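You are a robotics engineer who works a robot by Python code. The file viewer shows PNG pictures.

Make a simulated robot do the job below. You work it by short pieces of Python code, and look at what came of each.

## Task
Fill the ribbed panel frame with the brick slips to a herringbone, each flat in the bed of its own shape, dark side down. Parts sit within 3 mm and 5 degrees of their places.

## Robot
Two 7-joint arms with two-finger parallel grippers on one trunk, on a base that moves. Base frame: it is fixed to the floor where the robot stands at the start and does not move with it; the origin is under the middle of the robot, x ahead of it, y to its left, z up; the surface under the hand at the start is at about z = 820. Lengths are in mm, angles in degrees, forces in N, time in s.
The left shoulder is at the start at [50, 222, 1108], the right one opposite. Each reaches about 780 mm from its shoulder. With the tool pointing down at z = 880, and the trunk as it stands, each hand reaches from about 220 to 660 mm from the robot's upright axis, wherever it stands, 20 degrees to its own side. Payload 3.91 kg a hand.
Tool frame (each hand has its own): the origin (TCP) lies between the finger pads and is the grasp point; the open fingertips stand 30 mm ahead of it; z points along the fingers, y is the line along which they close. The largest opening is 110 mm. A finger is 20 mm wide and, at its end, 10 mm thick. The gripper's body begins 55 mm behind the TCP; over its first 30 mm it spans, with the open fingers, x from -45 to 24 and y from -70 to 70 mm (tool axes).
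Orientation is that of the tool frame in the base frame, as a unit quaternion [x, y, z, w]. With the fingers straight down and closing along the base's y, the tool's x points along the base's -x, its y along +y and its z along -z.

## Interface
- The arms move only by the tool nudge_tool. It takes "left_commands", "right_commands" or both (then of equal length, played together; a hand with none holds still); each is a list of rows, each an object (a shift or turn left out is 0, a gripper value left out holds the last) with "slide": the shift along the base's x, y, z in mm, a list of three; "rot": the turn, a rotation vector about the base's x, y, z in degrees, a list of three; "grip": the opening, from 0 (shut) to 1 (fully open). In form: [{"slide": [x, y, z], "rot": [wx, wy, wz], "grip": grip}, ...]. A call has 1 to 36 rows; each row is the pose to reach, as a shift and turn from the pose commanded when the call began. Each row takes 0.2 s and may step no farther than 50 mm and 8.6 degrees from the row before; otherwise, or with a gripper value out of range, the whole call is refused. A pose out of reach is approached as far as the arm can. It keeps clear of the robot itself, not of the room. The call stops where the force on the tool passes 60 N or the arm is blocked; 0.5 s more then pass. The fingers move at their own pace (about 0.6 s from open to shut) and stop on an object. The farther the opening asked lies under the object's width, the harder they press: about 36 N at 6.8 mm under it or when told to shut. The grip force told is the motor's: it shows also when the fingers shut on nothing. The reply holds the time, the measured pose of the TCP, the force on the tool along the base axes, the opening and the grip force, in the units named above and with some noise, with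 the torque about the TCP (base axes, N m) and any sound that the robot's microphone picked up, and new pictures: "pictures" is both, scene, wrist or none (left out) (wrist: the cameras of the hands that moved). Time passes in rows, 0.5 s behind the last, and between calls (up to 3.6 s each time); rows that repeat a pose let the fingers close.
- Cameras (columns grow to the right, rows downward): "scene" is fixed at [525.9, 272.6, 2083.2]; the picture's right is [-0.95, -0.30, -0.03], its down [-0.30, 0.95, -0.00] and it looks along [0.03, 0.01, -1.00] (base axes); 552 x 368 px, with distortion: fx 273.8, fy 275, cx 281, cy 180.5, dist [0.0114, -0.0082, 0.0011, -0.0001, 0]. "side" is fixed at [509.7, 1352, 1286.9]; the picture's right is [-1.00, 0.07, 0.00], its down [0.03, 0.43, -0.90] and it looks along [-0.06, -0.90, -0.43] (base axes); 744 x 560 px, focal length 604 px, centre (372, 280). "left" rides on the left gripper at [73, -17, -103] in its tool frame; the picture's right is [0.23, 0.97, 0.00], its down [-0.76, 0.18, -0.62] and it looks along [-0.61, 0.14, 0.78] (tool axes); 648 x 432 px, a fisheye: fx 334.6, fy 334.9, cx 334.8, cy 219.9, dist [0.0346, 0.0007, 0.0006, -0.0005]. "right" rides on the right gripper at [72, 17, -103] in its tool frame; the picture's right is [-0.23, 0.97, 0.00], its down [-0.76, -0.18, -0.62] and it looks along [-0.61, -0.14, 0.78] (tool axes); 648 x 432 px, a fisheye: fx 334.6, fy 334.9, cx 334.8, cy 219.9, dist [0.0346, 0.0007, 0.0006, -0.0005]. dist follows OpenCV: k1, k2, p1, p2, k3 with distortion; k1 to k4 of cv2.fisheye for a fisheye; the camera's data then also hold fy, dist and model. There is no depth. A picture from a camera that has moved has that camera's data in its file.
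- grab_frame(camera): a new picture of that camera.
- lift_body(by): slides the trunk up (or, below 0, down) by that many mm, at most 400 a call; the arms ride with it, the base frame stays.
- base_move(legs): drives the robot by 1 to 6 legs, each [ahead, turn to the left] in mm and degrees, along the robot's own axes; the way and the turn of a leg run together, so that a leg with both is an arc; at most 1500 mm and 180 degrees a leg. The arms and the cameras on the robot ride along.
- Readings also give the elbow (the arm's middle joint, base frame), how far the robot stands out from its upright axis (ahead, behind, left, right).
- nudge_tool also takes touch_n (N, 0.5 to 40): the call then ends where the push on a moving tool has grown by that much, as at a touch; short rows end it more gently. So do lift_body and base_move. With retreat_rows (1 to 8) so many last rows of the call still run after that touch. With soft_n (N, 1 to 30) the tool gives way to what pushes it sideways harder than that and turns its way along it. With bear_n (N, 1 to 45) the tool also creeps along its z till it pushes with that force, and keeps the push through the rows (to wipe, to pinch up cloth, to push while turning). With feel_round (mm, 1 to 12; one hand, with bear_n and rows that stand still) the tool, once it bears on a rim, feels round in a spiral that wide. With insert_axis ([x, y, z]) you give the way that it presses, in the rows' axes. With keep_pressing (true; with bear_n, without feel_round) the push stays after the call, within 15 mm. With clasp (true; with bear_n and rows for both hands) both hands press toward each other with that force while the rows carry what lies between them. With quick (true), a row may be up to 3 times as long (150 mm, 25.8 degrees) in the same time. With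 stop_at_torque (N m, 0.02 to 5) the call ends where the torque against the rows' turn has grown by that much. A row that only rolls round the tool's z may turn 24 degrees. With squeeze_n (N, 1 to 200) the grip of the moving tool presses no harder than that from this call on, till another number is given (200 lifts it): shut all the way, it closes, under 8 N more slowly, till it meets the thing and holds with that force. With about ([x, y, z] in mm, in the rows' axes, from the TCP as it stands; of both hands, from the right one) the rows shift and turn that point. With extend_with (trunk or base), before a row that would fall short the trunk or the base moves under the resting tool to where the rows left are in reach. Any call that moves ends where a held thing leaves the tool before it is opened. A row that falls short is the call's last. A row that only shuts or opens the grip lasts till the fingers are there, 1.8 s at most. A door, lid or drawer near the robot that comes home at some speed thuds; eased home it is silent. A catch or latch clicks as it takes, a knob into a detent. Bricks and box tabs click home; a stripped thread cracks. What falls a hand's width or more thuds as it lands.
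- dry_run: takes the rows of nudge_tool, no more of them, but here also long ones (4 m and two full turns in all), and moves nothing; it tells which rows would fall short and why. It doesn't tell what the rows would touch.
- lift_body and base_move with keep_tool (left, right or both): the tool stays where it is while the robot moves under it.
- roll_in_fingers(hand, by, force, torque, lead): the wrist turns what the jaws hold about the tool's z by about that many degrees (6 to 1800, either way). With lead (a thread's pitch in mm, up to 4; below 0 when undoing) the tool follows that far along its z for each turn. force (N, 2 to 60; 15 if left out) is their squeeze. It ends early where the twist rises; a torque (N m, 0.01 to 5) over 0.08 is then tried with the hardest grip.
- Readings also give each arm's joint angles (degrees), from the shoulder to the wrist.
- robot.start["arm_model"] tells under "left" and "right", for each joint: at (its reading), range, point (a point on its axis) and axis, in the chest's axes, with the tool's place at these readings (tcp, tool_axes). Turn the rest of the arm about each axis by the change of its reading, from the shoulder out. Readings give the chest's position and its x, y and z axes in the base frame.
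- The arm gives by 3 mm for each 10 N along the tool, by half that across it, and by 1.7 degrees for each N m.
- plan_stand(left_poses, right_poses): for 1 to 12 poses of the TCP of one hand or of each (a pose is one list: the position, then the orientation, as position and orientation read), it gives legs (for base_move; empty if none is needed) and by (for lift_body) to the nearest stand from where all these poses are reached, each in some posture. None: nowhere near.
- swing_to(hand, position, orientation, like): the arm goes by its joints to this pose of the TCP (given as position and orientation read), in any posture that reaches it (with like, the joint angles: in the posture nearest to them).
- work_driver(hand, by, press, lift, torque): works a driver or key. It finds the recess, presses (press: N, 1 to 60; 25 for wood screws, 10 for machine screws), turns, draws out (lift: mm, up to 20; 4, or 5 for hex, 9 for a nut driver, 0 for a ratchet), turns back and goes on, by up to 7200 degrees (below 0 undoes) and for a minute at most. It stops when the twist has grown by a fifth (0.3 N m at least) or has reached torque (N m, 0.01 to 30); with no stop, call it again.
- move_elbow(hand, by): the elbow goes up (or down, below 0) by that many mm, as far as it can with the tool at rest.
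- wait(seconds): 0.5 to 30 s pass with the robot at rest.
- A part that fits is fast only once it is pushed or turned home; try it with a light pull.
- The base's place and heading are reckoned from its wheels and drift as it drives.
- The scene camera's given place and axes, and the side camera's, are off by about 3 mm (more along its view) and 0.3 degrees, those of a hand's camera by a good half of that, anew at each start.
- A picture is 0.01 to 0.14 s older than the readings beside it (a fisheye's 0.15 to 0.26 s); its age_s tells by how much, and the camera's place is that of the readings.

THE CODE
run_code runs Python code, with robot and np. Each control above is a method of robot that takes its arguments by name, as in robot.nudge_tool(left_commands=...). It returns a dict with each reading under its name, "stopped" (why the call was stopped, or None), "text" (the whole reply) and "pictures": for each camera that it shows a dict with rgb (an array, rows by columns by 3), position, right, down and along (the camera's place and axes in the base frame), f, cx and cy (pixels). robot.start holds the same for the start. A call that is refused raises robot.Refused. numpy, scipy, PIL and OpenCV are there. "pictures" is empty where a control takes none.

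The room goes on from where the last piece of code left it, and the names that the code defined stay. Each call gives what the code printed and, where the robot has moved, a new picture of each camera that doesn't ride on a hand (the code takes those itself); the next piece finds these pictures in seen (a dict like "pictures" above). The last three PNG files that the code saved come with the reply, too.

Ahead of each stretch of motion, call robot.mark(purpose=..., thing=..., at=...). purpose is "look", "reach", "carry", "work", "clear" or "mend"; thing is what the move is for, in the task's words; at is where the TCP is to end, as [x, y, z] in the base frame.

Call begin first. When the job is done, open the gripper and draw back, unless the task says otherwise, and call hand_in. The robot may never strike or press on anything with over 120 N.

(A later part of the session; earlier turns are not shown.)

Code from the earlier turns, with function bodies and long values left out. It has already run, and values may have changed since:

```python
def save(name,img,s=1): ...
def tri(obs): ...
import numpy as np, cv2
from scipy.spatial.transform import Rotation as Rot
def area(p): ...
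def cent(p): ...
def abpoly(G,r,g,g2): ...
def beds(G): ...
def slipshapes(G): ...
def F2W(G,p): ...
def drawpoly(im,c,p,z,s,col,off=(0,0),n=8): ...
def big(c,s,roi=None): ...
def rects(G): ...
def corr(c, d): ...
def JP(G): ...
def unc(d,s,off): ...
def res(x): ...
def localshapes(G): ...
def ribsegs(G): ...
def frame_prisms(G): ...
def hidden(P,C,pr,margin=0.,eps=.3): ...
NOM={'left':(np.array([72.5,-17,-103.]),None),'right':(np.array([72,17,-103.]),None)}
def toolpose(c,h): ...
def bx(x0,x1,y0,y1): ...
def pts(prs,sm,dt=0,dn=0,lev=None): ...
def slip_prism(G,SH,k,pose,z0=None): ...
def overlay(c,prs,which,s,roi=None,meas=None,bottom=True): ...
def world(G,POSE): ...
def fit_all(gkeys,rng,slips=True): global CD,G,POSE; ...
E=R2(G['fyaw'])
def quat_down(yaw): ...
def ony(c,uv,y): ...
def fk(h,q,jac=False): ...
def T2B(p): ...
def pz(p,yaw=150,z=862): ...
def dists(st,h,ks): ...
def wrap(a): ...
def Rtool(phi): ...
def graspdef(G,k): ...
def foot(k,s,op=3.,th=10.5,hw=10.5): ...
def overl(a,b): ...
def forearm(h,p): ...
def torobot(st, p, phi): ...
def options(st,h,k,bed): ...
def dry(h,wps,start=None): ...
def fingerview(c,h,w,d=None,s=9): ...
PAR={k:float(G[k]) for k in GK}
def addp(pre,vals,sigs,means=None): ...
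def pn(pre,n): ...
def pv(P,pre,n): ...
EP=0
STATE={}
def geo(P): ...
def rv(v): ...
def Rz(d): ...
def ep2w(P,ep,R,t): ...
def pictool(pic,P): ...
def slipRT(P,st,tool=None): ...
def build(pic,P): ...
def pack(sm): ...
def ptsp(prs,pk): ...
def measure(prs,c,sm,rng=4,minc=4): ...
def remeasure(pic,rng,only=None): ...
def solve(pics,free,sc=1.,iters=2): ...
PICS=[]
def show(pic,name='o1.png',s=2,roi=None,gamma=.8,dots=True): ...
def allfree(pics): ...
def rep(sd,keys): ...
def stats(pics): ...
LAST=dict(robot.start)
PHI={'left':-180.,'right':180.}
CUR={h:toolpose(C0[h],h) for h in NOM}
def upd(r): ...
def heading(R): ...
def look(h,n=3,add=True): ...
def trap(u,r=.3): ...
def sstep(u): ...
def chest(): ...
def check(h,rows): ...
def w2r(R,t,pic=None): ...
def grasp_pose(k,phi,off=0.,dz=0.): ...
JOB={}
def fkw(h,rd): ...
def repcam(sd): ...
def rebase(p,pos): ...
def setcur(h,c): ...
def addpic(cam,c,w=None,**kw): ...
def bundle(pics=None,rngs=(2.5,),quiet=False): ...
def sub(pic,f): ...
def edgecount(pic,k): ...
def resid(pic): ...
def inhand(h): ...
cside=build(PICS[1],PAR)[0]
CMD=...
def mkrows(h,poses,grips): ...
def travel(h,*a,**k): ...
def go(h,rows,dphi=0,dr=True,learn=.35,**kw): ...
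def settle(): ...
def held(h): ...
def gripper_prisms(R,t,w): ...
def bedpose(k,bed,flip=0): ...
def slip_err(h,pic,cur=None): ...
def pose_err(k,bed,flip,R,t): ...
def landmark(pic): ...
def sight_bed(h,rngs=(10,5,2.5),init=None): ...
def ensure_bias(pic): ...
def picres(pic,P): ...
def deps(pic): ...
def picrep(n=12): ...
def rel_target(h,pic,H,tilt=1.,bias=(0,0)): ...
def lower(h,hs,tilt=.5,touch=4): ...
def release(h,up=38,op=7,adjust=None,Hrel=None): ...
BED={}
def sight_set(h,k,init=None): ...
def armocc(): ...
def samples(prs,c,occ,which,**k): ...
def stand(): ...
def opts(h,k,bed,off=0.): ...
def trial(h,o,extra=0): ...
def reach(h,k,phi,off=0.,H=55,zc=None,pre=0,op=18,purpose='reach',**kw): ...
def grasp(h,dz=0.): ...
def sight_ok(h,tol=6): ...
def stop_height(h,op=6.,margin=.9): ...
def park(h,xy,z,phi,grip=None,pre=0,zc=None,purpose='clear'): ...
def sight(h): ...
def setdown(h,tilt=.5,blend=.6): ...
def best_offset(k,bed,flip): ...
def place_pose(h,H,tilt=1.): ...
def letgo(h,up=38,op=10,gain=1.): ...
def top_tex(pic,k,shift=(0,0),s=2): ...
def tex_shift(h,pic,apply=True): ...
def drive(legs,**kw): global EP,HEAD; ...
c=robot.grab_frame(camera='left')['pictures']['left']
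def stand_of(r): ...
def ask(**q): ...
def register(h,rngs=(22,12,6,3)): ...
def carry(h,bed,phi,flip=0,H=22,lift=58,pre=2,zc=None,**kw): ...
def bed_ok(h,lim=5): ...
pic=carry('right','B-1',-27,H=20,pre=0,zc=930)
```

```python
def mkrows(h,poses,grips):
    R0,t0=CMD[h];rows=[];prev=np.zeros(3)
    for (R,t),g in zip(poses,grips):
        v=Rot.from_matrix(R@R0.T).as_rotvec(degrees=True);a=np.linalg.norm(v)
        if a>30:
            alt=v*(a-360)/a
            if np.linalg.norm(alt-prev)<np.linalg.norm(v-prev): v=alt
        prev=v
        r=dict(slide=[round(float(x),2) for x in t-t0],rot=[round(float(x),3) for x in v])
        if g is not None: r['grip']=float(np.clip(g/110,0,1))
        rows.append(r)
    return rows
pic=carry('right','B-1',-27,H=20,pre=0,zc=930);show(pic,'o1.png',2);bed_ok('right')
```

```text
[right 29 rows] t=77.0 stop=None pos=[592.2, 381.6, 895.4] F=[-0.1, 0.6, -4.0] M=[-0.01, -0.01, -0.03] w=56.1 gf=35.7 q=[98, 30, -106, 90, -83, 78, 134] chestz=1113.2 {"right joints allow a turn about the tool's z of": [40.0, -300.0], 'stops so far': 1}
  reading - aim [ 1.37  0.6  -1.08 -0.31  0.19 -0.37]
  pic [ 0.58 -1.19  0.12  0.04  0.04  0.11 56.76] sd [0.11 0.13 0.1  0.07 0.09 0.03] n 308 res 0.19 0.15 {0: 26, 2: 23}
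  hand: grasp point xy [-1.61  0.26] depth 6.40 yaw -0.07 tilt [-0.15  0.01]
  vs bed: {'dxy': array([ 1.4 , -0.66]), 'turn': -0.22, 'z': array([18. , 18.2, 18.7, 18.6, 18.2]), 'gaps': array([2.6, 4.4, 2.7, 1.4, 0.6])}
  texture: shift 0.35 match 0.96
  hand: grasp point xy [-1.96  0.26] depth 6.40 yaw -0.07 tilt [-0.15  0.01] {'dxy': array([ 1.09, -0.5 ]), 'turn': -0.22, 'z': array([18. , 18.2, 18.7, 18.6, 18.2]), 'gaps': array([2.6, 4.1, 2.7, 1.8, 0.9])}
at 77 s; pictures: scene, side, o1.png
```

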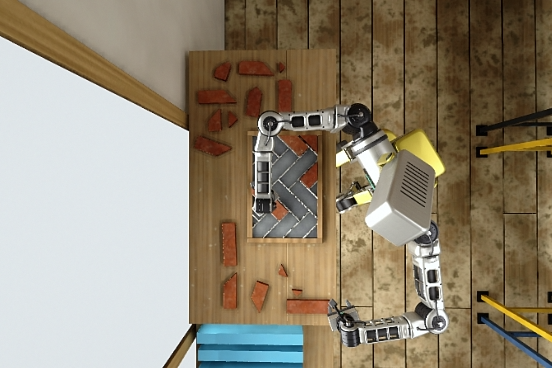

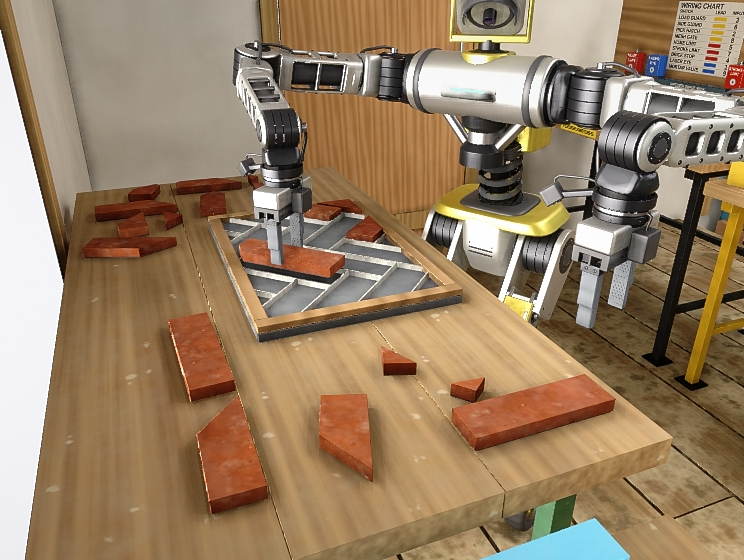

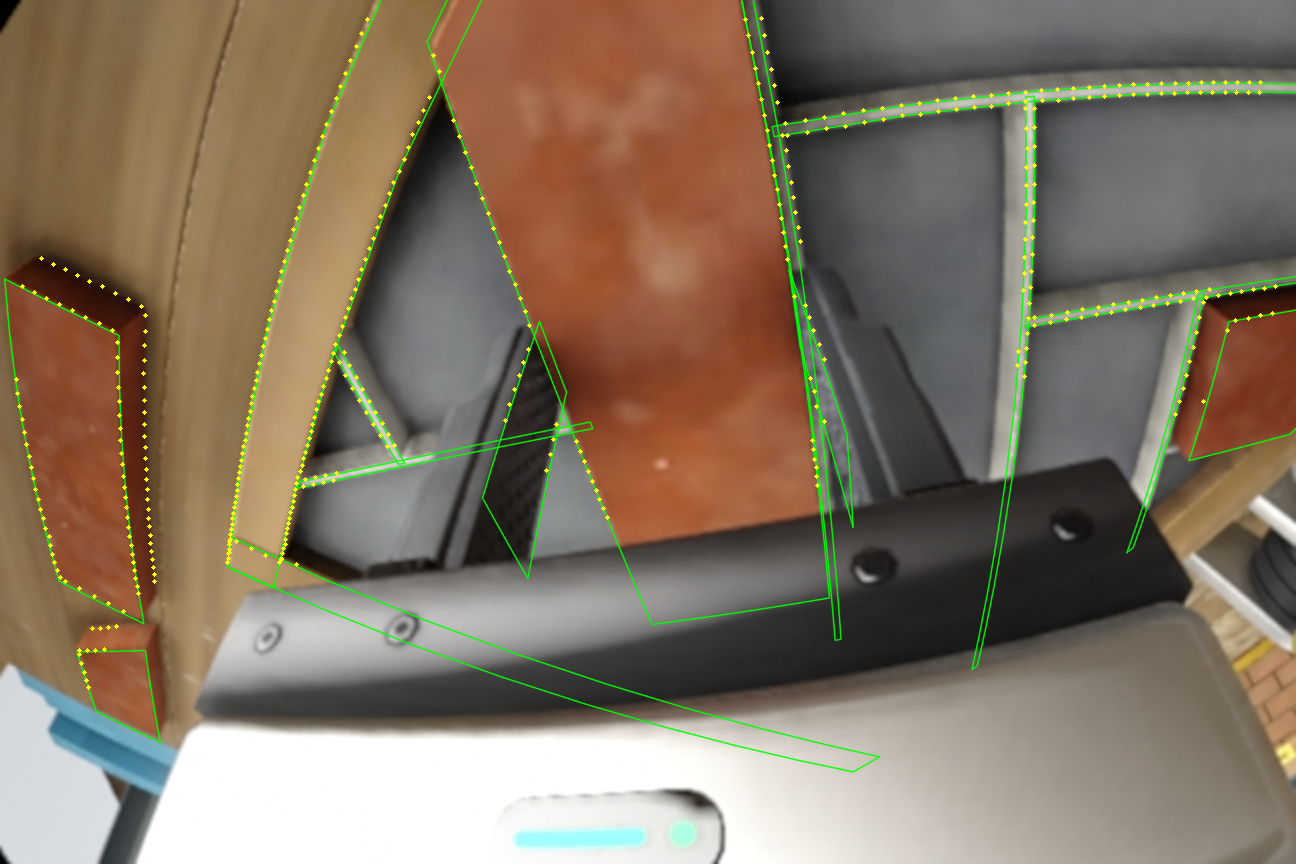

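```python
save('o2.png',np.hstack([big(pic['c'],8,(190,0,290,70)),overlay(build(pic,PAR)[0],build(pic,PAR)[1],['B-1','rimF'],8,(190,0,290,70),bottom=False)]))
pic=setdown('right');show(pic,'o1.png',2)
```

```text
finger limit -4.0 rib1 from 18.3
  [right 6 rows] t=79.1 stop=None pos=[590.1, 382.2, 881.1] F=[0.7, 0.8, -3.3] M=[-0.01, 0.04, -0.01] w=56.1 gf=35.3 q=[96, 30, -107, 91, -85, 76, 134] chestz=1113.2 {"right joints allow a turn about the tool's z of": [40.0, -300.0], 'stops so far': 1}
  reading - aim [ 0.16  0.72  1.68  0.05  0.01 -0.04]
  mean force [0.19, -0.07, -3.97]
  pic [ 1.02 -2.58 -0.65 -0.    0.11  0.12 56.63] sd [0.08 0.1  0.08 0.06 0.09 0.03] n 306 res 0.15 0.12 {0: 27, 2: 22, 4: 2}
  hand: grasp point xy [-2.01  0.13] depth 6.26 yaw -0.04 tilt [-0.17  0.2 ]
  vs bed: {'dxy': array([-0.17, -0.95]), 'turn': 0.11, 'z': array([2.6, 3.4, 3.2, 2.3, 2.5]), 'gaps': array([3.8, 3.2, 1.9, 2.6, 2. ])}
at 80 s; pictures: scene, side, o2.png, o1.png
```

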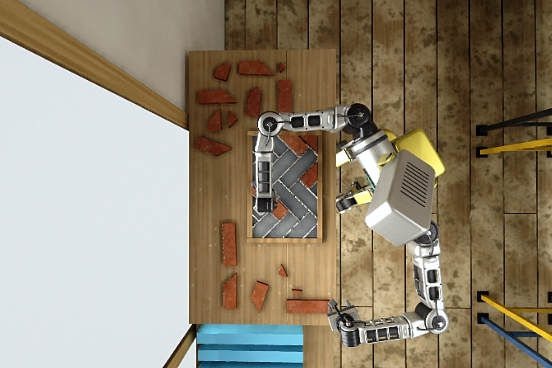

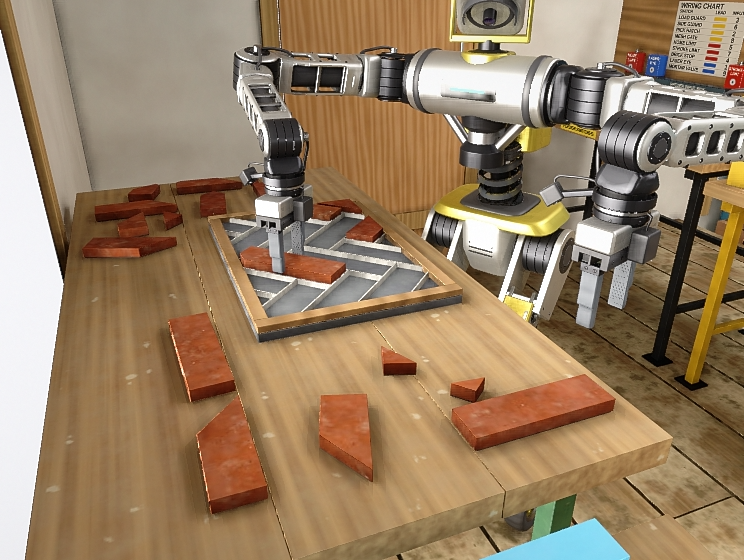

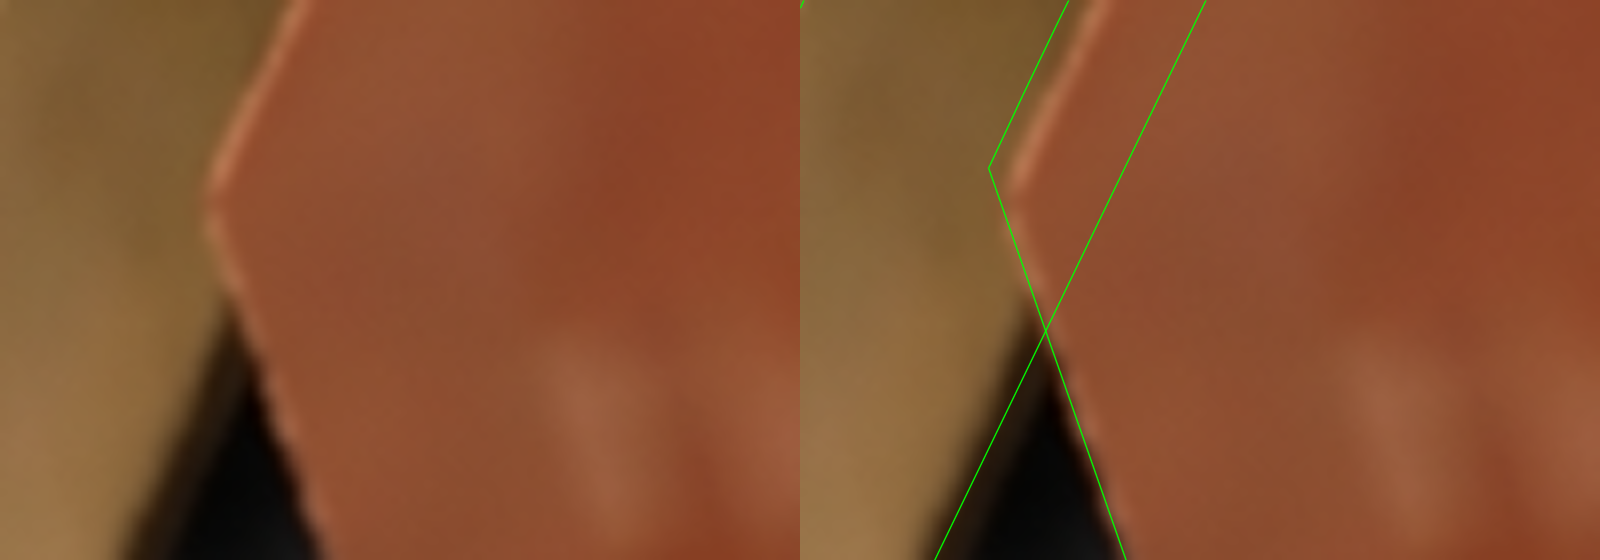

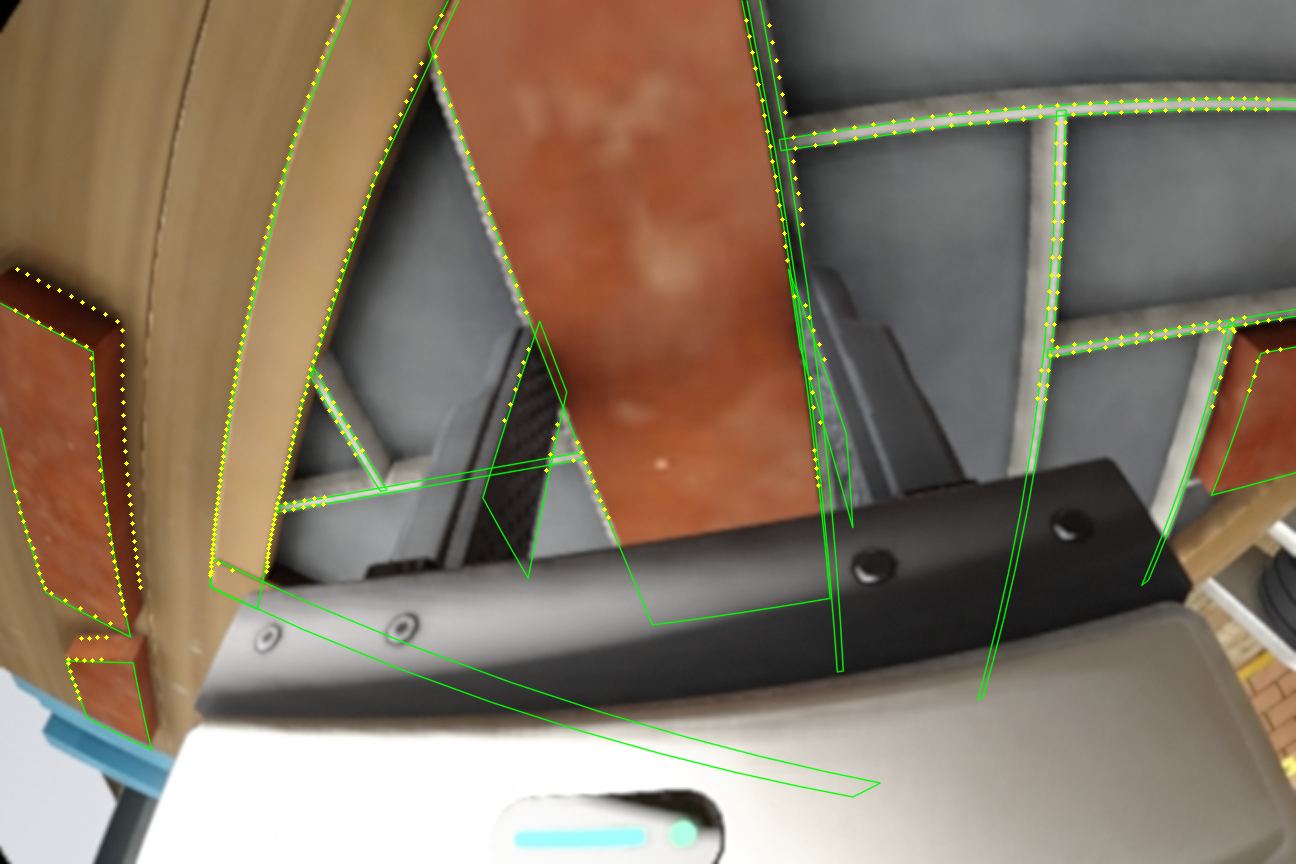

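```python
pic=letgo('right',up=48);show(pic,'o1.png',2)
sd=bundle(rngs=(2.5,));picrep(5)
def status():
    for k,st in STATE.items():
        if st[0]=='bed': e=pose_err(k,*BED[k],*slipRT(PAR,st));print(k,'in',BED[k][0],'off %.1f'%np.linalg.norm(e['dxy']),e['dxy'],'turn',e['turn'],'gaps',e['gaps'])
status()
for k in('A1','C1','C-1','C2','A-2'): o=opts('right',k,k)
for k in('B0','B2'): o=opts('left',k,k)
```

```text
last shift [-0.22  0.82 -2.1 ] 0 aim offset [-0.4  -0.13]
  [right 8 rows] t=81.8 stop=None pos=[590.2, 381.8, 923.3] F=[-0.5, 0.5, -0.5] M=[0.0, -0.01, -0.03] w=66.7 gf=0.1 q=[100, 31, -104, 92, -82, 81, 134] chestz=1113.2 {"right joints allow a turn about the tool's z of": [40.0, -300.0], 'stops so far': 1}
  reading - aim [ 0.48 -0.5  -2.02  0.06  0.01 -0.18]
  pic [-0.09 -1.89 -0.32  0.06  0.14  0.05 67.13] res 0.28 0.09 {0: 41, 2: 41}
  lies flat-fit: {'dxy': array([0.02, 0.03]), 'turn': -0.01, 'z': array([0., 0., 0., 0., 0.]), 'gaps': array([2.9, 3. , 3. , 3. , 1.6])}
  free fit: dz,tilt [0.07 0.07 0.14] sd [0.72 1.73 0.96]
{'fx': (538.58, 0.36), 'fy': (303.24, 0.36), 'fyaw': (17.69, 0.05), 'h1': (147.27, 0.15), 'h2': (229.64, 0.22), 'rw': (21.62, 0.04), 'zt': (819.53, 0.35), 'zb': (835.82, 0.36), 'zr': (842.49, 0.34), 'zm': (845.05, 0.34), 'W': (64.96, 0.07), 'L': (201.7, 0.2), 'tr': (2.6, 0.05), 'g': (4.2, 0.03), 'g2': (1.6, 0.07), 'T': (17.9, 0.1), 'o1': (75.15, 0.09), 'o2': (12.2, 0.08)}
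scene [ 0.94  0.79  3.85 -0.07  0.2   0.08] [2.57, 2.33, 1.52, 0.1, 0.12, 0.06]
side [ 1.84  2.11 -2.76 -0.14  0.09  0.05] [1.02, 0.53, 1.23, 0.02, 0.05, 0.03]
left [ 1.03  0.76 -3.26 -0.23  0.12 -0.01] [0.14, 0.23, 0.25, 0.06, 0.05, 0.06]
right [-0.49 -0.34 -0.22 -0.08  0.09 -0.12] [0.16, 0.24, 0.26, 0.06, 0.06, 0.06]
p26 right [ 0.52  0.21 -0.61  0.06 -0.18 -0.1  74.94] [0.   0.06] 0.15 cam-read [-0.3  0.8  0.7]
p28 right [-0.52  0.78 -0.18 -0.12  0.15 -0.07 56.57] [ 0.32 -0.07] 0.22 cam-read [ 1.2  0.7 -0.8]
p29 right [ 0.76 -0.4   0.29  0.11  0.01  0.04 56.67] [ 0.05 -0.1 ] 0.19 cam-read [-0.2  1.3  0.4]
p30 right [ 1.2  -1.67 -0.52  0.02  0.08  0.05 56.56] [-0.04 -0.12] 0.13 cam-read [-0.2 -0.8 -0. ]
p31 right [ 0.08 -1.03 -0.17  0.05  0.07 -0.02 66.98] [ 0.2  -0.06] 0.23 cam-read [-0.5 -0.4  0.7]
D-1 in D0 off 0.9 [-0.85 -0.34] turn 0.08 gaps [3.5 2.3 2.1 1.5]
A2 in A2 off 0.3 [0.15 0.26] turn -0.19 gaps [2.5 2.9 1.6 2.8]
B-1 in B-1 off 0.1 [ 0.06 -0.13] turn -0.01 gaps [3.  3.  2.8 2.8 1.6]
D1 in D1 off 1.3 [ 0.62 -1.17] turn 0.23 gaps [3.4 1.6 0.2]
right A1 -> A1 dist [291, 244] robot frame [array([ 193., -476.]), array([ 291., -181.])] now -27
    flip 0 phi -73 -> 243  roll -115 -> 126  total 362
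    flip 0 phi 107 -> 63  roll 65 -> -54  total 178
right C1 -> C1 dist [493, 452] robot frame [array([ 237., -679.]), array([405.,  58.])] now -27
    flip 0 phi 15 -> 243  roll 5 -> 121  total 270
    flip 0 phi -165 -> 63  roll -175 -> -59  total 366
right C-1 -> C-1 dist [417, 539] robot frame [array([ 316., -543.]), array([556., -36.])] now -27
    flip 0 phi 100 -> 243  roll 62 -> 154  total 270
    flip 0 phi -80 -> 63  roll -118 -> -26  total 196
right C2 -> C2 dist [492, 468] robot frame [array([ 437., -526.]), array([381., 109.])] now -27
    flip 0 phi 107 -> 63  roll 68 -> -64  total 179
    flip 0 phi -73 -> 243  roll -112 -> 116  total 361
right A-2 -> A-2 dist [402, 400] robot frame [array([ 124., -617.]), array([ 438., -323.])] now -27
    flip 0 phi 109 -> 108  roll 99 -> 32  total 138
    flip 0 phi -71 -> -72  roll -81 -> -148  total 45
left B0 -> B0 dist [538, 463] robot frame [array([566., 377.]), array([401., -81.])] now -53
    flip 0 phi 18 -> 153  roll -26 -> 180  total 205
    flip 0 phi 198 -> -27  roll 154 -> -0  total 475
    flip 1 phi 18 -> -27  roll -26 -> -0  total 115
    flip 1 phi 198 -> 153  roll 154 -> 180  total 295
left B2 -> B2 dist [545, 369] robot frame [array([595., 184.]), array([281., -67.])] now -53
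    flip 0 phi -46 -> -72  roll -71 -> -23  total 32
    flip 0 phi 134 -> 108  roll 109 -> 157  total 212
at 82 s; pictures: scene, side, o1.png
```

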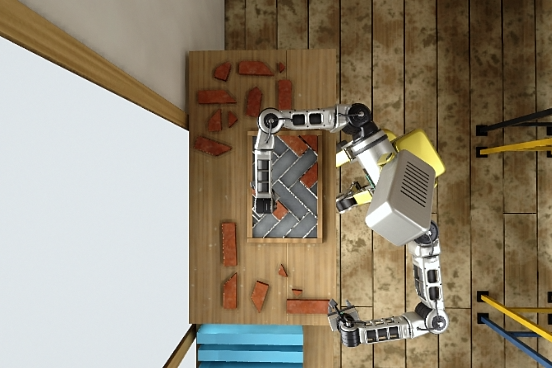

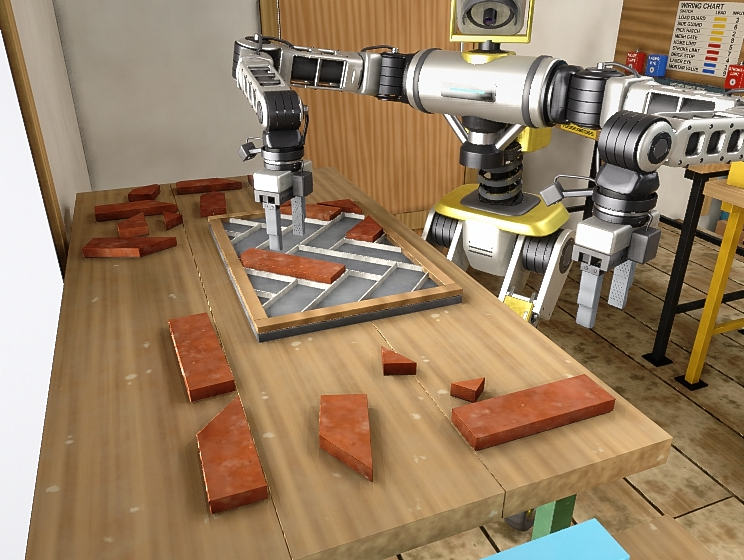

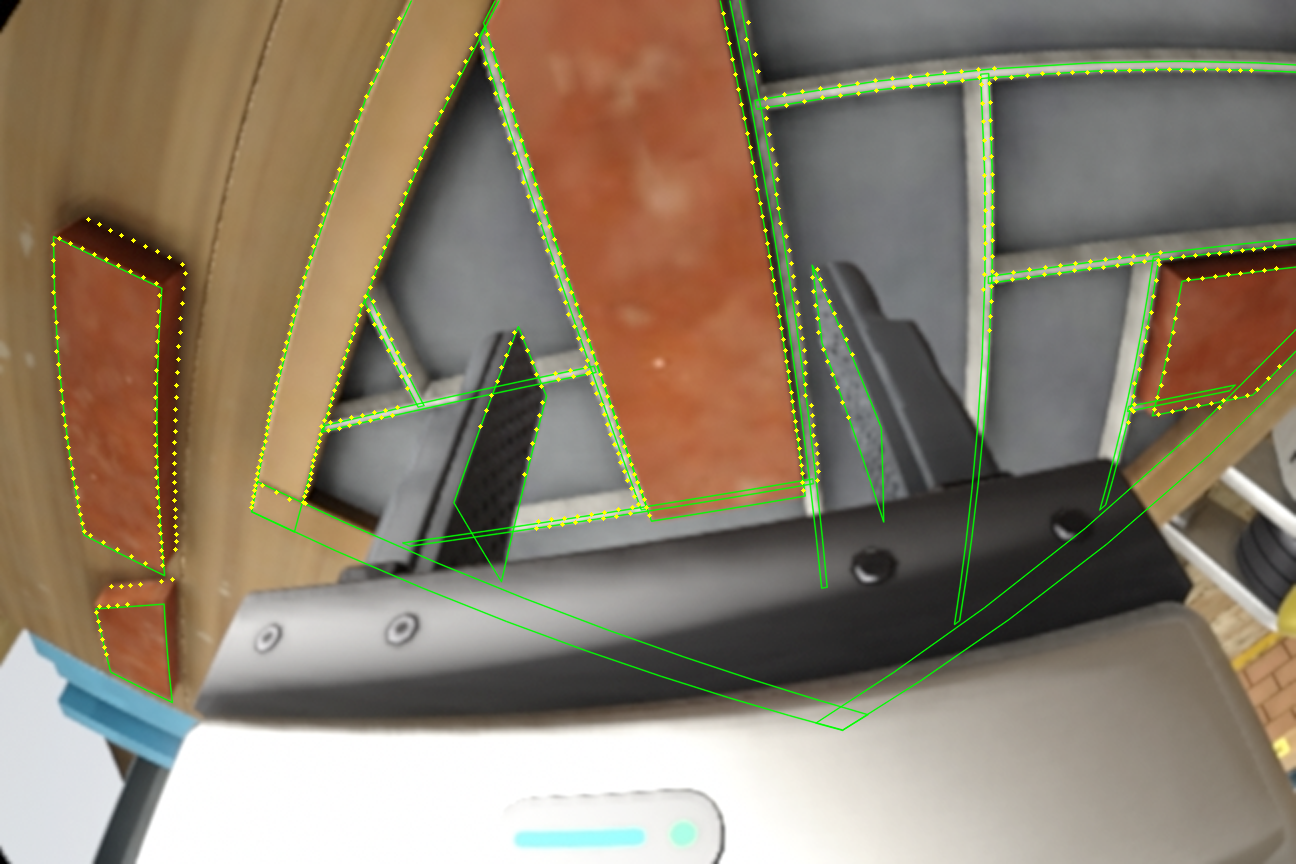

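```python
DEPTH=6.6
def fetch(h,k,bed,f0,f1,flip=0,off=0.,Hp=55,H=22,op=18,zc=None,rk={},ck={}):
    pic=reach(h,k,f0,off=off,H=Hp,op=op,zc=zc,**rk);show(pic,'o1.png',1.5);sight_ok(h)
    grasp(h)
    pic=carry(h,bed,f1,flip=flip,H=H,**ck);show(pic,'o2.png',1.5);bed_ok(h)
def finish(h,up=40):
    pic=setdown(h);show(pic,'o2.png',1.5);bed_ok(h,2.6)
    e=slip_err(h,pic,CUR[h]);H=float(np.mean(e['z']));Hs=max(JOB[h]['Hs'],.7)
    if H>Hs+3.2: raise RuntimeError('the slip stopped high: %.1f against %.1f'%(H,Hs))
    pic=letgo(h,up=up);show(pic,'o3.png',2)
o=opts('right','C-1','C-1');print(trial('right',o[1]))
fetch('right','C-1','C-1',-80,63,H=21);finish('right')
```

```text
right C-1 -> C-1 dist [417, 539] robot frame [array([ 316., -543.]), array([556., -36.])] now -27
    flip 0 phi 100 -> 243  roll 62 -> 154  total 270
    flip 0 phi -80 -> 63  roll -118 -> -26  total 196
(19, 'every row is in reach')
  [right 15 rows] t=85.6 stop=None pos=[788.5, -20.1, 918.2] F=[0.0, 0.2, -0.1] M=[-0.02, 0.01, 0.04] w=74.6 gf=0.0 q=[108, 98, -106, 97, -92, 92, 127] chestz=1108.9 {"right joints allow a turn about the tool's z of": [40.0, -300.0], 'stops so far': 1}
  reading - aim [ 0.57 -0.04  2.37  0.24  0.1   0.05]
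  slip C-1 moved by [-0.4   1.67 -0.06] pic [ 0.28 -1.07 -0.27 -0.03 -0.13  0.06 74.84] edges {0: 24, 1: 11, 2: 25, 3: 7, 4: 9} res 0.22 with ['C2', 'A1', 'B1', 'C-1', 'B-2', 'D-2']
  [right 7 rows] t=88.2 stop=None pos=[788.3, -19.4, 860.4] F=[1.2, -0.6, 0.7] M=[0.01, -0.02, -0.07] w=56.5 gf=35.3 q=[102, 98, -112, 97, -92, 81, 128] chestz=1108.9 {'left_mean force': [0.18, -0.01, -0.13], 'right_mean force': [0.26, 0.15, -0.08], "right joints allow a turn about the tool's z of": [40.0, -300.0], 'stops so far': 1}
  reading - aim [ 0.85 -0.84  0.38  0.05 -0.05  0.14]
  width 56.5 of 56.6 force 35.3
  expected: grasp point xy [-0.85 -0.52] depth 7.30 yaw -0.22 tilt [-0.17 -0.15]
  seen:     grasp point xy [-0.1   0.18] depth 7.53 yaw 0.39 tilt [-0.07 -0.04] {0: 19, 2: 14, 3: 25, 4: 15} 0.19 w 56.51
  [right 26 rows] t=93.8 stop=None pos=[574.5, 499.3, 897.0] F=[-0.9, 0.1, -1.6] M=[-0.01, -0.03, -0.02] w=56.5 gf=35.4 q=[93, 6, -102, 55, -80, 82, 33] chestz=1109.0 {"right joints allow a turn about the tool's z of": [140.0, -200.0], 'stops so far': 1}
  reading - aim [-0.95  0.48 -0.19  0.26  0.02  0.06]
  pic [ 0.8   1.2  -0.51  0.08  0.07 -0.06 56.69] sd [0.15 0.15 0.23 0.12 0.13 0.05] n 169 res 0.33 0.18 {0: 19, 2: 12, 3: 21, 4: 15}
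  hand: grasp point xy [-0.04  0.11] depth 8.04 yaw 0.36 tilt [-0.53 -0.63]
  vs bed: {'dxy': array([-0.37,  1.65]), 'turn': -0.16, 'z': array([21.6, 20.2, 20.4, 21.8, 22.1]), 'gaps': array([ 1.7,  4.1,  3.9,  1.3, -0.1])}
  finger limit -2.3 rib15 from 21.2
  [right 7 rows] t=96.0 stop=None pos=[574.7, 496.7, 878.7] F=[2.4, 4.0, 0.1] M=[-0.04, -0.08, -0.01] w=56.5 gf=35.6 q=[92, 6, -103, 55, -81, 81, 34] chestz=1109.0 {"right joints allow a turn about the tool's z of": [140.0, -200.0], 'stops so far': 1}
  reading - aim [-0.35 -0.67  0.98  0.26 -0.34 -0.26]
  mean force [1.85, 3.6, -0.5]
  pic [ 0.5   1.65  0.34  0.16  0.14  0.03 56.5 ] sd [0.12 0.13 0.21 0.13 0.14 0.05] n 148 res 0.45 0.19 {0: 19, 2: 14, 3: 2, 4: 15}
  hand: grasp point xy [0.49 0.08] depth 7.70 yaw 0.29 tilt [-0.28 -0.19]
  vs bed: {'dxy': array([-0.01, -0.41]), 'turn': -0.13, 'z': array([3.1, 2.6, 2.9, 3.4, 3.3]), 'gaps': array([3. , 2.5, 2.6, 1.6, 2. ])}
  last shift [ 0.    0.   -2.36] 0 aim offset [-0.23 -0.44]
  [right 8 rows] t=98.7 stop=None pos=[574.6, 496.4, 915.7] F=[0.3, 0.0, 0.0] M=[-0.01, 0.0, 0.0] w=66.5 gf=0.1 q=[95, 7, -101, 56, -80, 84, 34] chestz=1109.0 {"right joints allow a turn about the tool's z of": [140.0, -200.0], 'stops so far': 1}
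  reading - aim [-0.45 -0.97  0.34  0.29 -0.18 -0.26]
  pic [ 0.62  0.88 -0.24  0.09  0.11 -0.14 66.71] res 0.41 0.12 {0: 26, 2: 27, 3: 3, 4: 9}
  lies flat-fit: {'dxy': array([0.13, 0.31]), 'turn': -0.24, 'z': array([0., 0., 0., 0., 0.]), 'gaps': array([2.6, 3.1, 2.7, 1.2, 1.4])}
  free fit: dz,tilt [-0.07  0.19 -0.47] sd [0.75 1.06 1.68]
at 99 s; pictures: scene, side, o1.png, o2.png, o3.png
```

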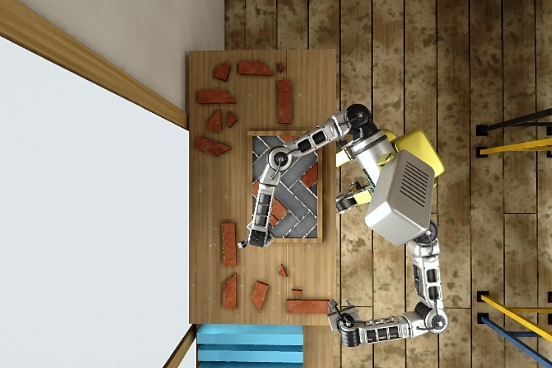

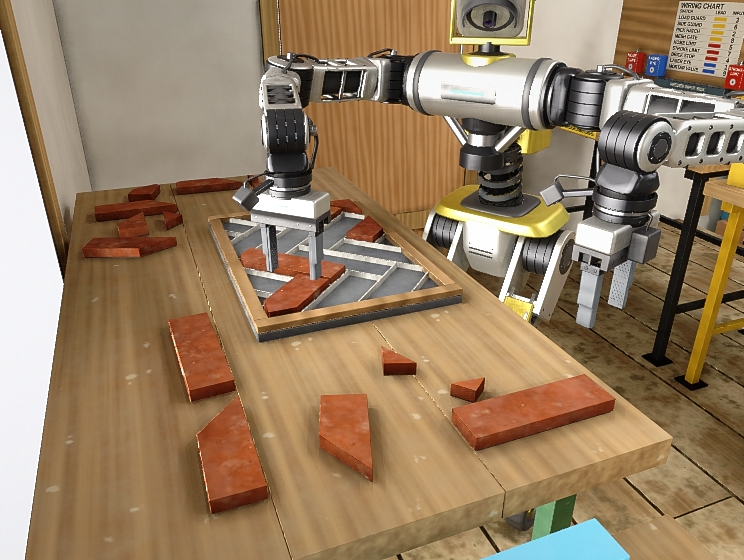

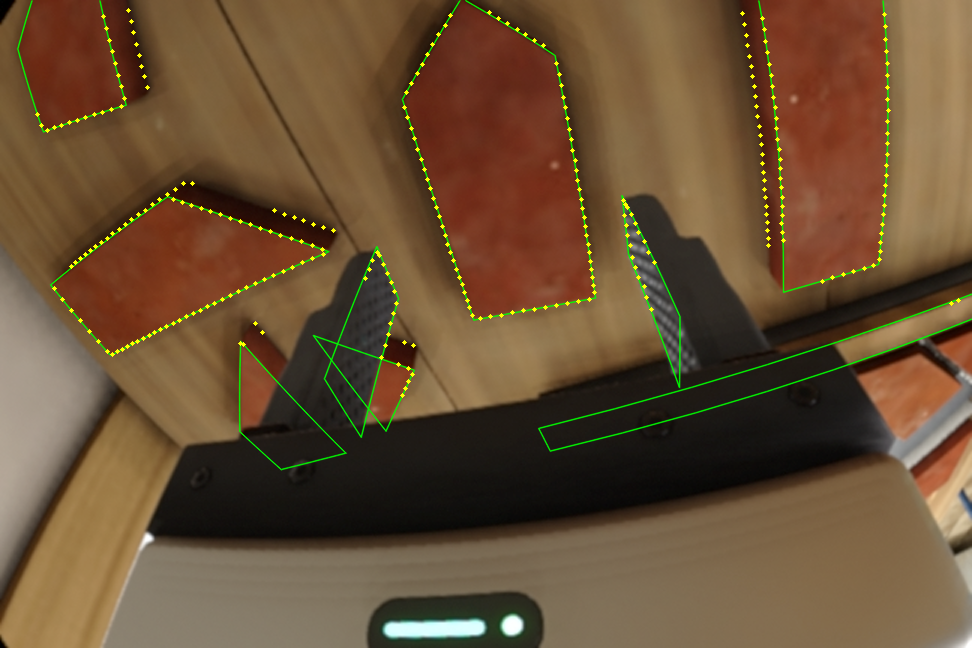

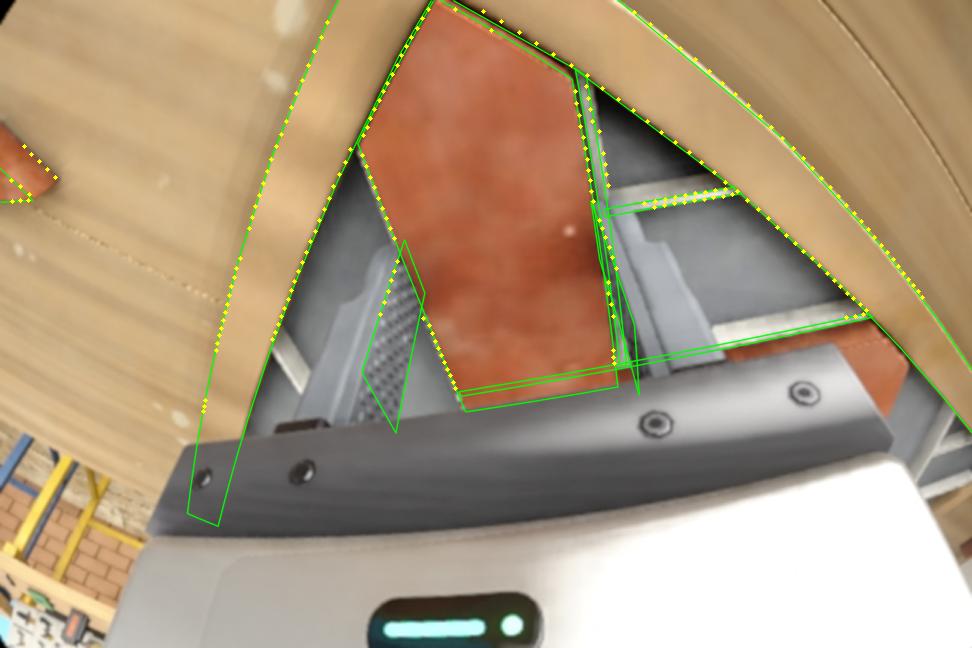

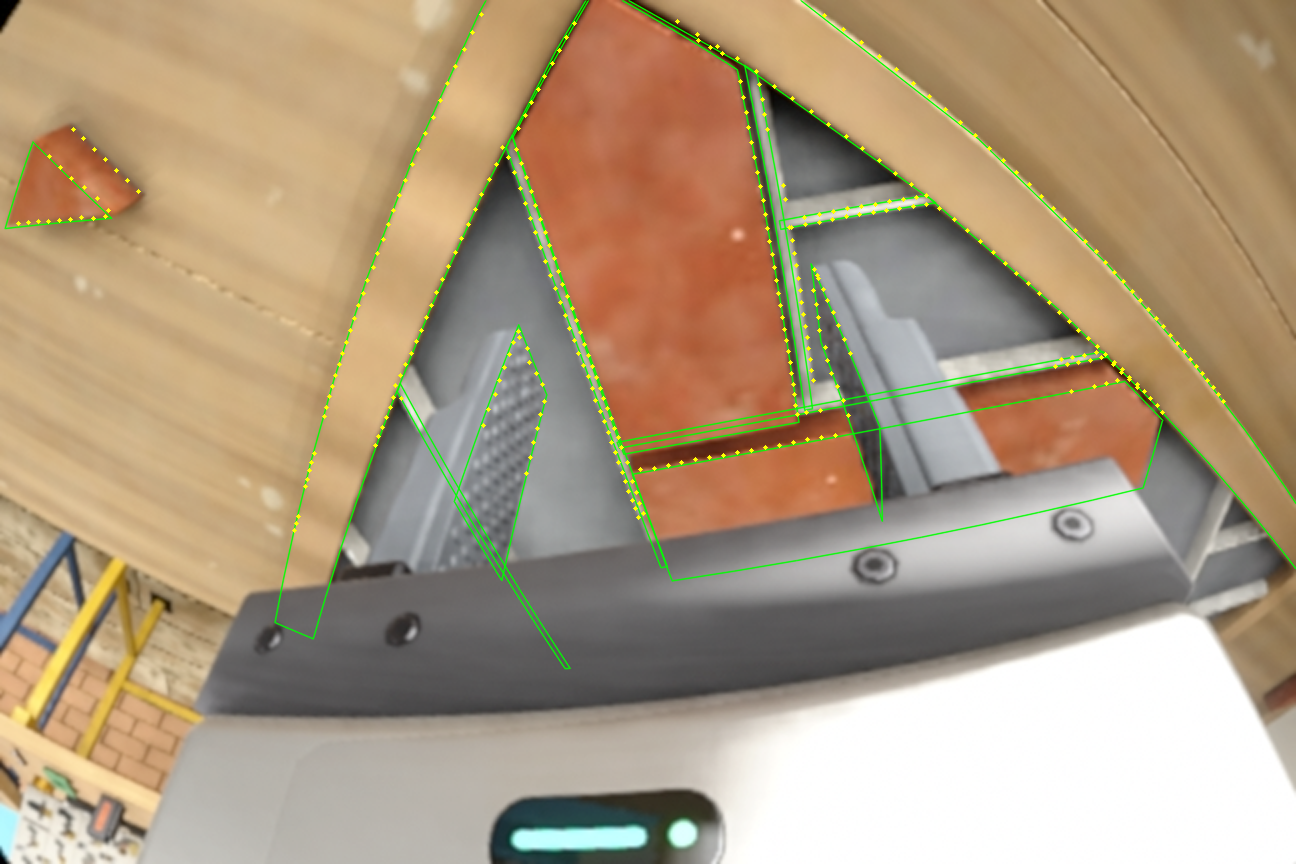

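```python
def best_offset(k,bed,flip): return np.zeros(2)
sd=bundle(PICS[:4]+PICS[-14:],rngs=(2.5,),quiet=True) if False else None
o=opts('right','A1','A1');print(trial('right',o[1]))
fetch('right','A1','A1',107,63,Hp=68,zc=932)
```

```text
right A1 -> A1 dist [289, 242] robot frame [array([ 192., -474.]), array([ 289., -179.])] now 62
    flip 0 phi -74 -> 243  roll -115 -> 126  total 452
    flip 0 phi 106 -> 63  roll 65 -> -54  total 88
(19, 'every row is in reach')
  [right 19 rows] t=103.5 stop=None pos=[654.8, -66.8, 928.2] F=[-0.4, -0.6, 0.2] M=[-0.02, -0.02, 0.02] w=74.8 gf=0.0 q=[104, 124, -96, 129, -92, 99, -54] chestz=1110.3 {"right joints allow a turn about the tool's z of": [220.0, -110.0], 'stops so far': 1}
  reading - aim [-0.54 -1.56 -0.63  0.28 -0.21  0.13]
  slip A1 moved by [-0.08 -2.13  0.06] pic [ 0.06  0.03 -1.68 -0.05 -0.04  0.   74.79] edges {1: 37, 2: 2, 3: 8, 4: 36} res 0.15 with ['C1', 'A1', 'B1', 'D-2']
  [right 7 rows] t=106.2 stop=None pos=[655.1, -64.0, 862.2] F=[-0.5, 0.1, 1.1] M=[0.01, -0.05, 0.04] w=56.3 gf=36.2 q=[101, 124, -109, 128, -101, 86, -54] chestz=1110.0 {'left_mean force': [0.09, -0.4, 0.11], 'right_mean force': [-0.39, 0.08, 0.26], "right joints allow a turn about the tool's z of": [230.0, -120.0], 'stops so far': 1}
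  reading - aim [-0.2   1.64 -0.88  0.02  0.05  0.11]
  width 56.3 of 56.6 force 36.2
  expected: grasp point xy [-1.93  0.62] depth 6.91 yaw -0.10 tilt [-0.02 -0.08]
  seen:     grasp point xy [-1.93  0.01] depth 5.09 yaw 0.00 tilt [-0.39 -0.09] {1: 33, 4: 22} 0.24 w 56.65
  [right 13 rows] t=109.3 stop=None pos=[504.0, 205.2, 901.6] F=[0.4, -0.4, -4.6] M=[-0.02, 0.01, 0.03] w=56.3 gf=36.0 q=[99, 56, -104, 139, -92, 82, 67] chestz=1110.0 {"right joints allow a turn about the tool's z of": [100.0, -240.0], 'stops so far': 1}
  reading - aim [-0.01 -1.6   0.96  0.06 -0.1   0.18]
  pic [ 0.34  2.    0.62 -0.08 -0.06  0.27 56.61] sd [0.14 0.12 0.08 0.08 0.08 0.03] n 299 res 0.29 0.17 {1: 13, 4: 22}
  hand: grasp point xy [-1.66  0.36] depth 5.47 yaw -0.19 tilt [-0.32  0.85]
  vs bed: {'dxy': array([0.22, 0.51]), 'turn': 0.11, 'z': array([22.8, 22.2, 25.2, 25.5, 25.9]), 'gaps': array([2.3, 2.7, 2. , 3.4, 2.8])}
  texture: shift -0.68 match 0.91
  hand: grasp point xy [-0.98  0.36] depth 5.47 yaw -0.19 tilt [-0.32  0.85] {'dxy': array([0.53, 1.12]), 'turn': 0.11, 'z': array([22.8, 22.2, 25.2, 25.5, 25.9]), 'gaps': array([1.6, 2.7, 2.5, 4.1, 2.8])}
at 110 s; pictures: scene, side, o1.png, o2.png
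```

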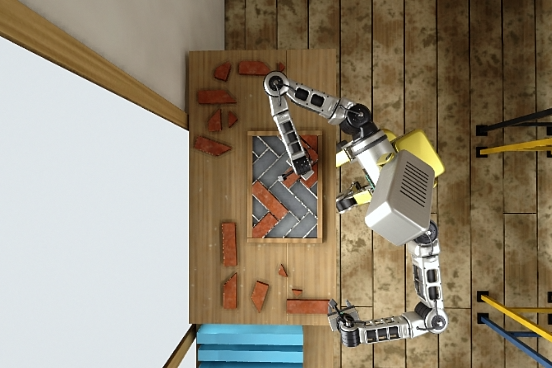

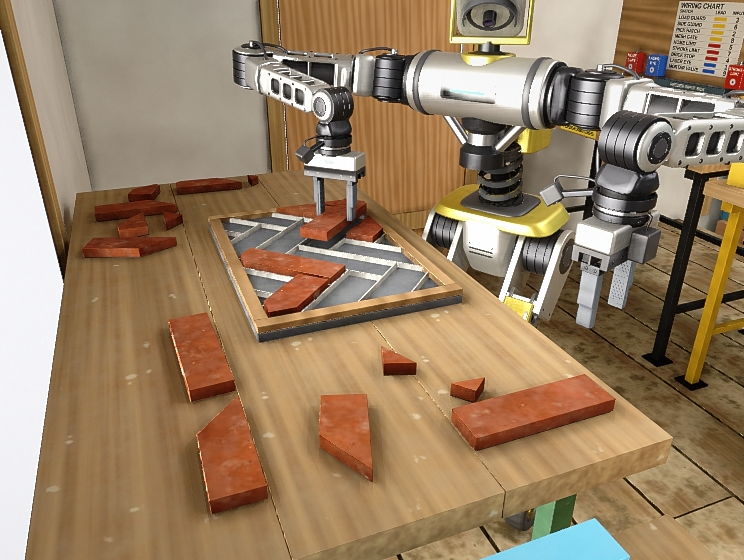

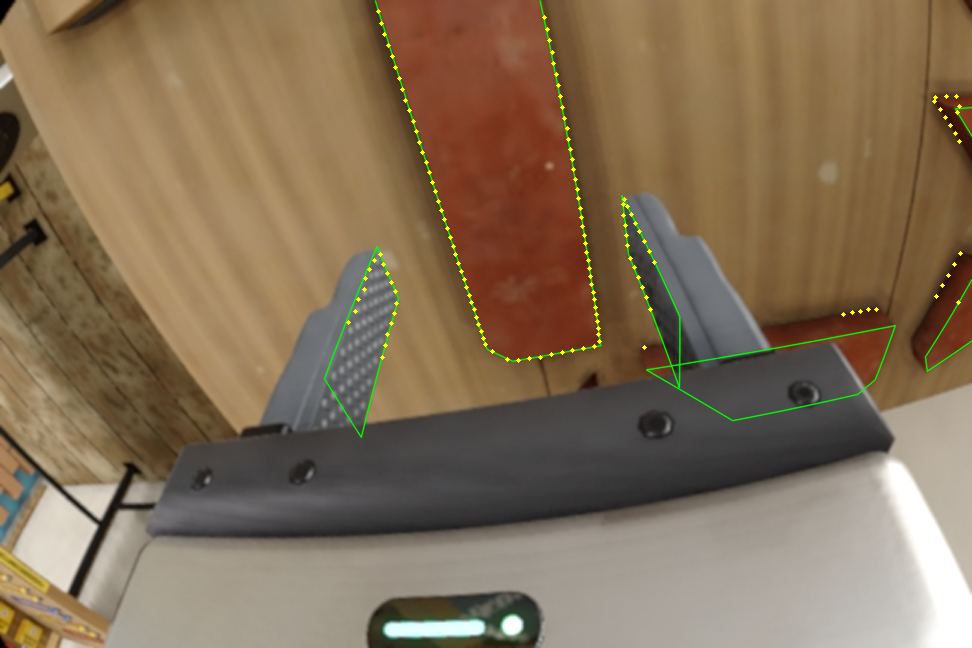

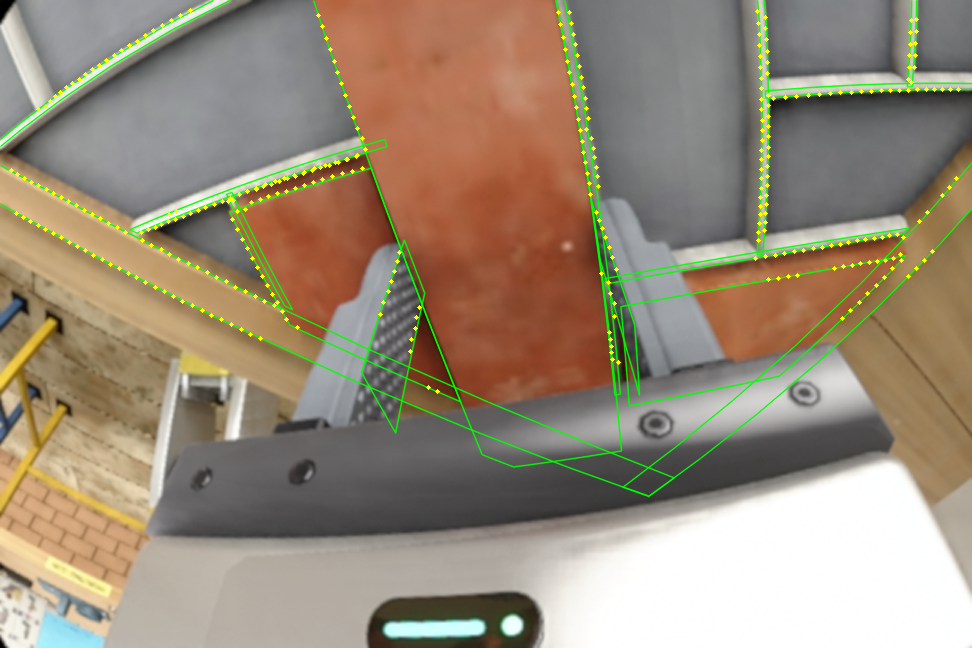

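```python
pic=setdown('right');show(pic,'o2.png',2);tex_shift('right',pic,apply=False)
```

```text
finger limit 6.4 A2 from 24.3
  [right 6 rows] t=111.7 stop=stopped in row 6 (right hand): the force on the tool changed by as much as was asked; the commanded pose now lies on the row's line, as far along as the tool got pos=[504.3, 203.8, 884.9] F=[1.0, -0.2, -3.6] M=[-0.01, 0.03, 0.0] w=56.3 gf=36.2 q=[96, 57, -106, 139, -96, 80, 67] chestz=1109.9 {"right joints allow a turn about the tool's z of": [100.0, -240.0], 'stops so far': 1, 'stopped in row 6 (right hand)': "the force on the tool changed by as much as was asked; the commanded pose now lies on the row's line, as far along as the tool got"}
  reading - aim [ 0.7  -0.48  0.61 -0.09  0.1   0.26]
  STOPPED stopped in row 6 (right hand): the force on the tool changed by as much as was asked; the commanded pose now lies on the row's line, as far along as the tool got
  mean force [-0.23, 0.0, -3.24]
  pic [ 0.79  1.79  1.07  0.   -0.05  0.2  56.61] sd [0.13 0.1  0.08 0.08 0.08 0.03] n 310 res 0.34 0.2 {1: 25, 4: 22}
  hand: grasp point xy [-1.2   0.13] depth 4.64 yaw -0.03 tilt [-0.5   0.15]
  vs bed: {'dxy': array([ 1.11, -0.32]), 'turn': 0.26, 'z': array([7.2, 7. , 6.6, 6.6, 6.8]), 'gaps': array([2.5, 3.6, 2.8, 3.1, 1.3])}
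  texture: shift 0.32 match 0.94
at 112 s; pictures: scene, side, o2.png
```

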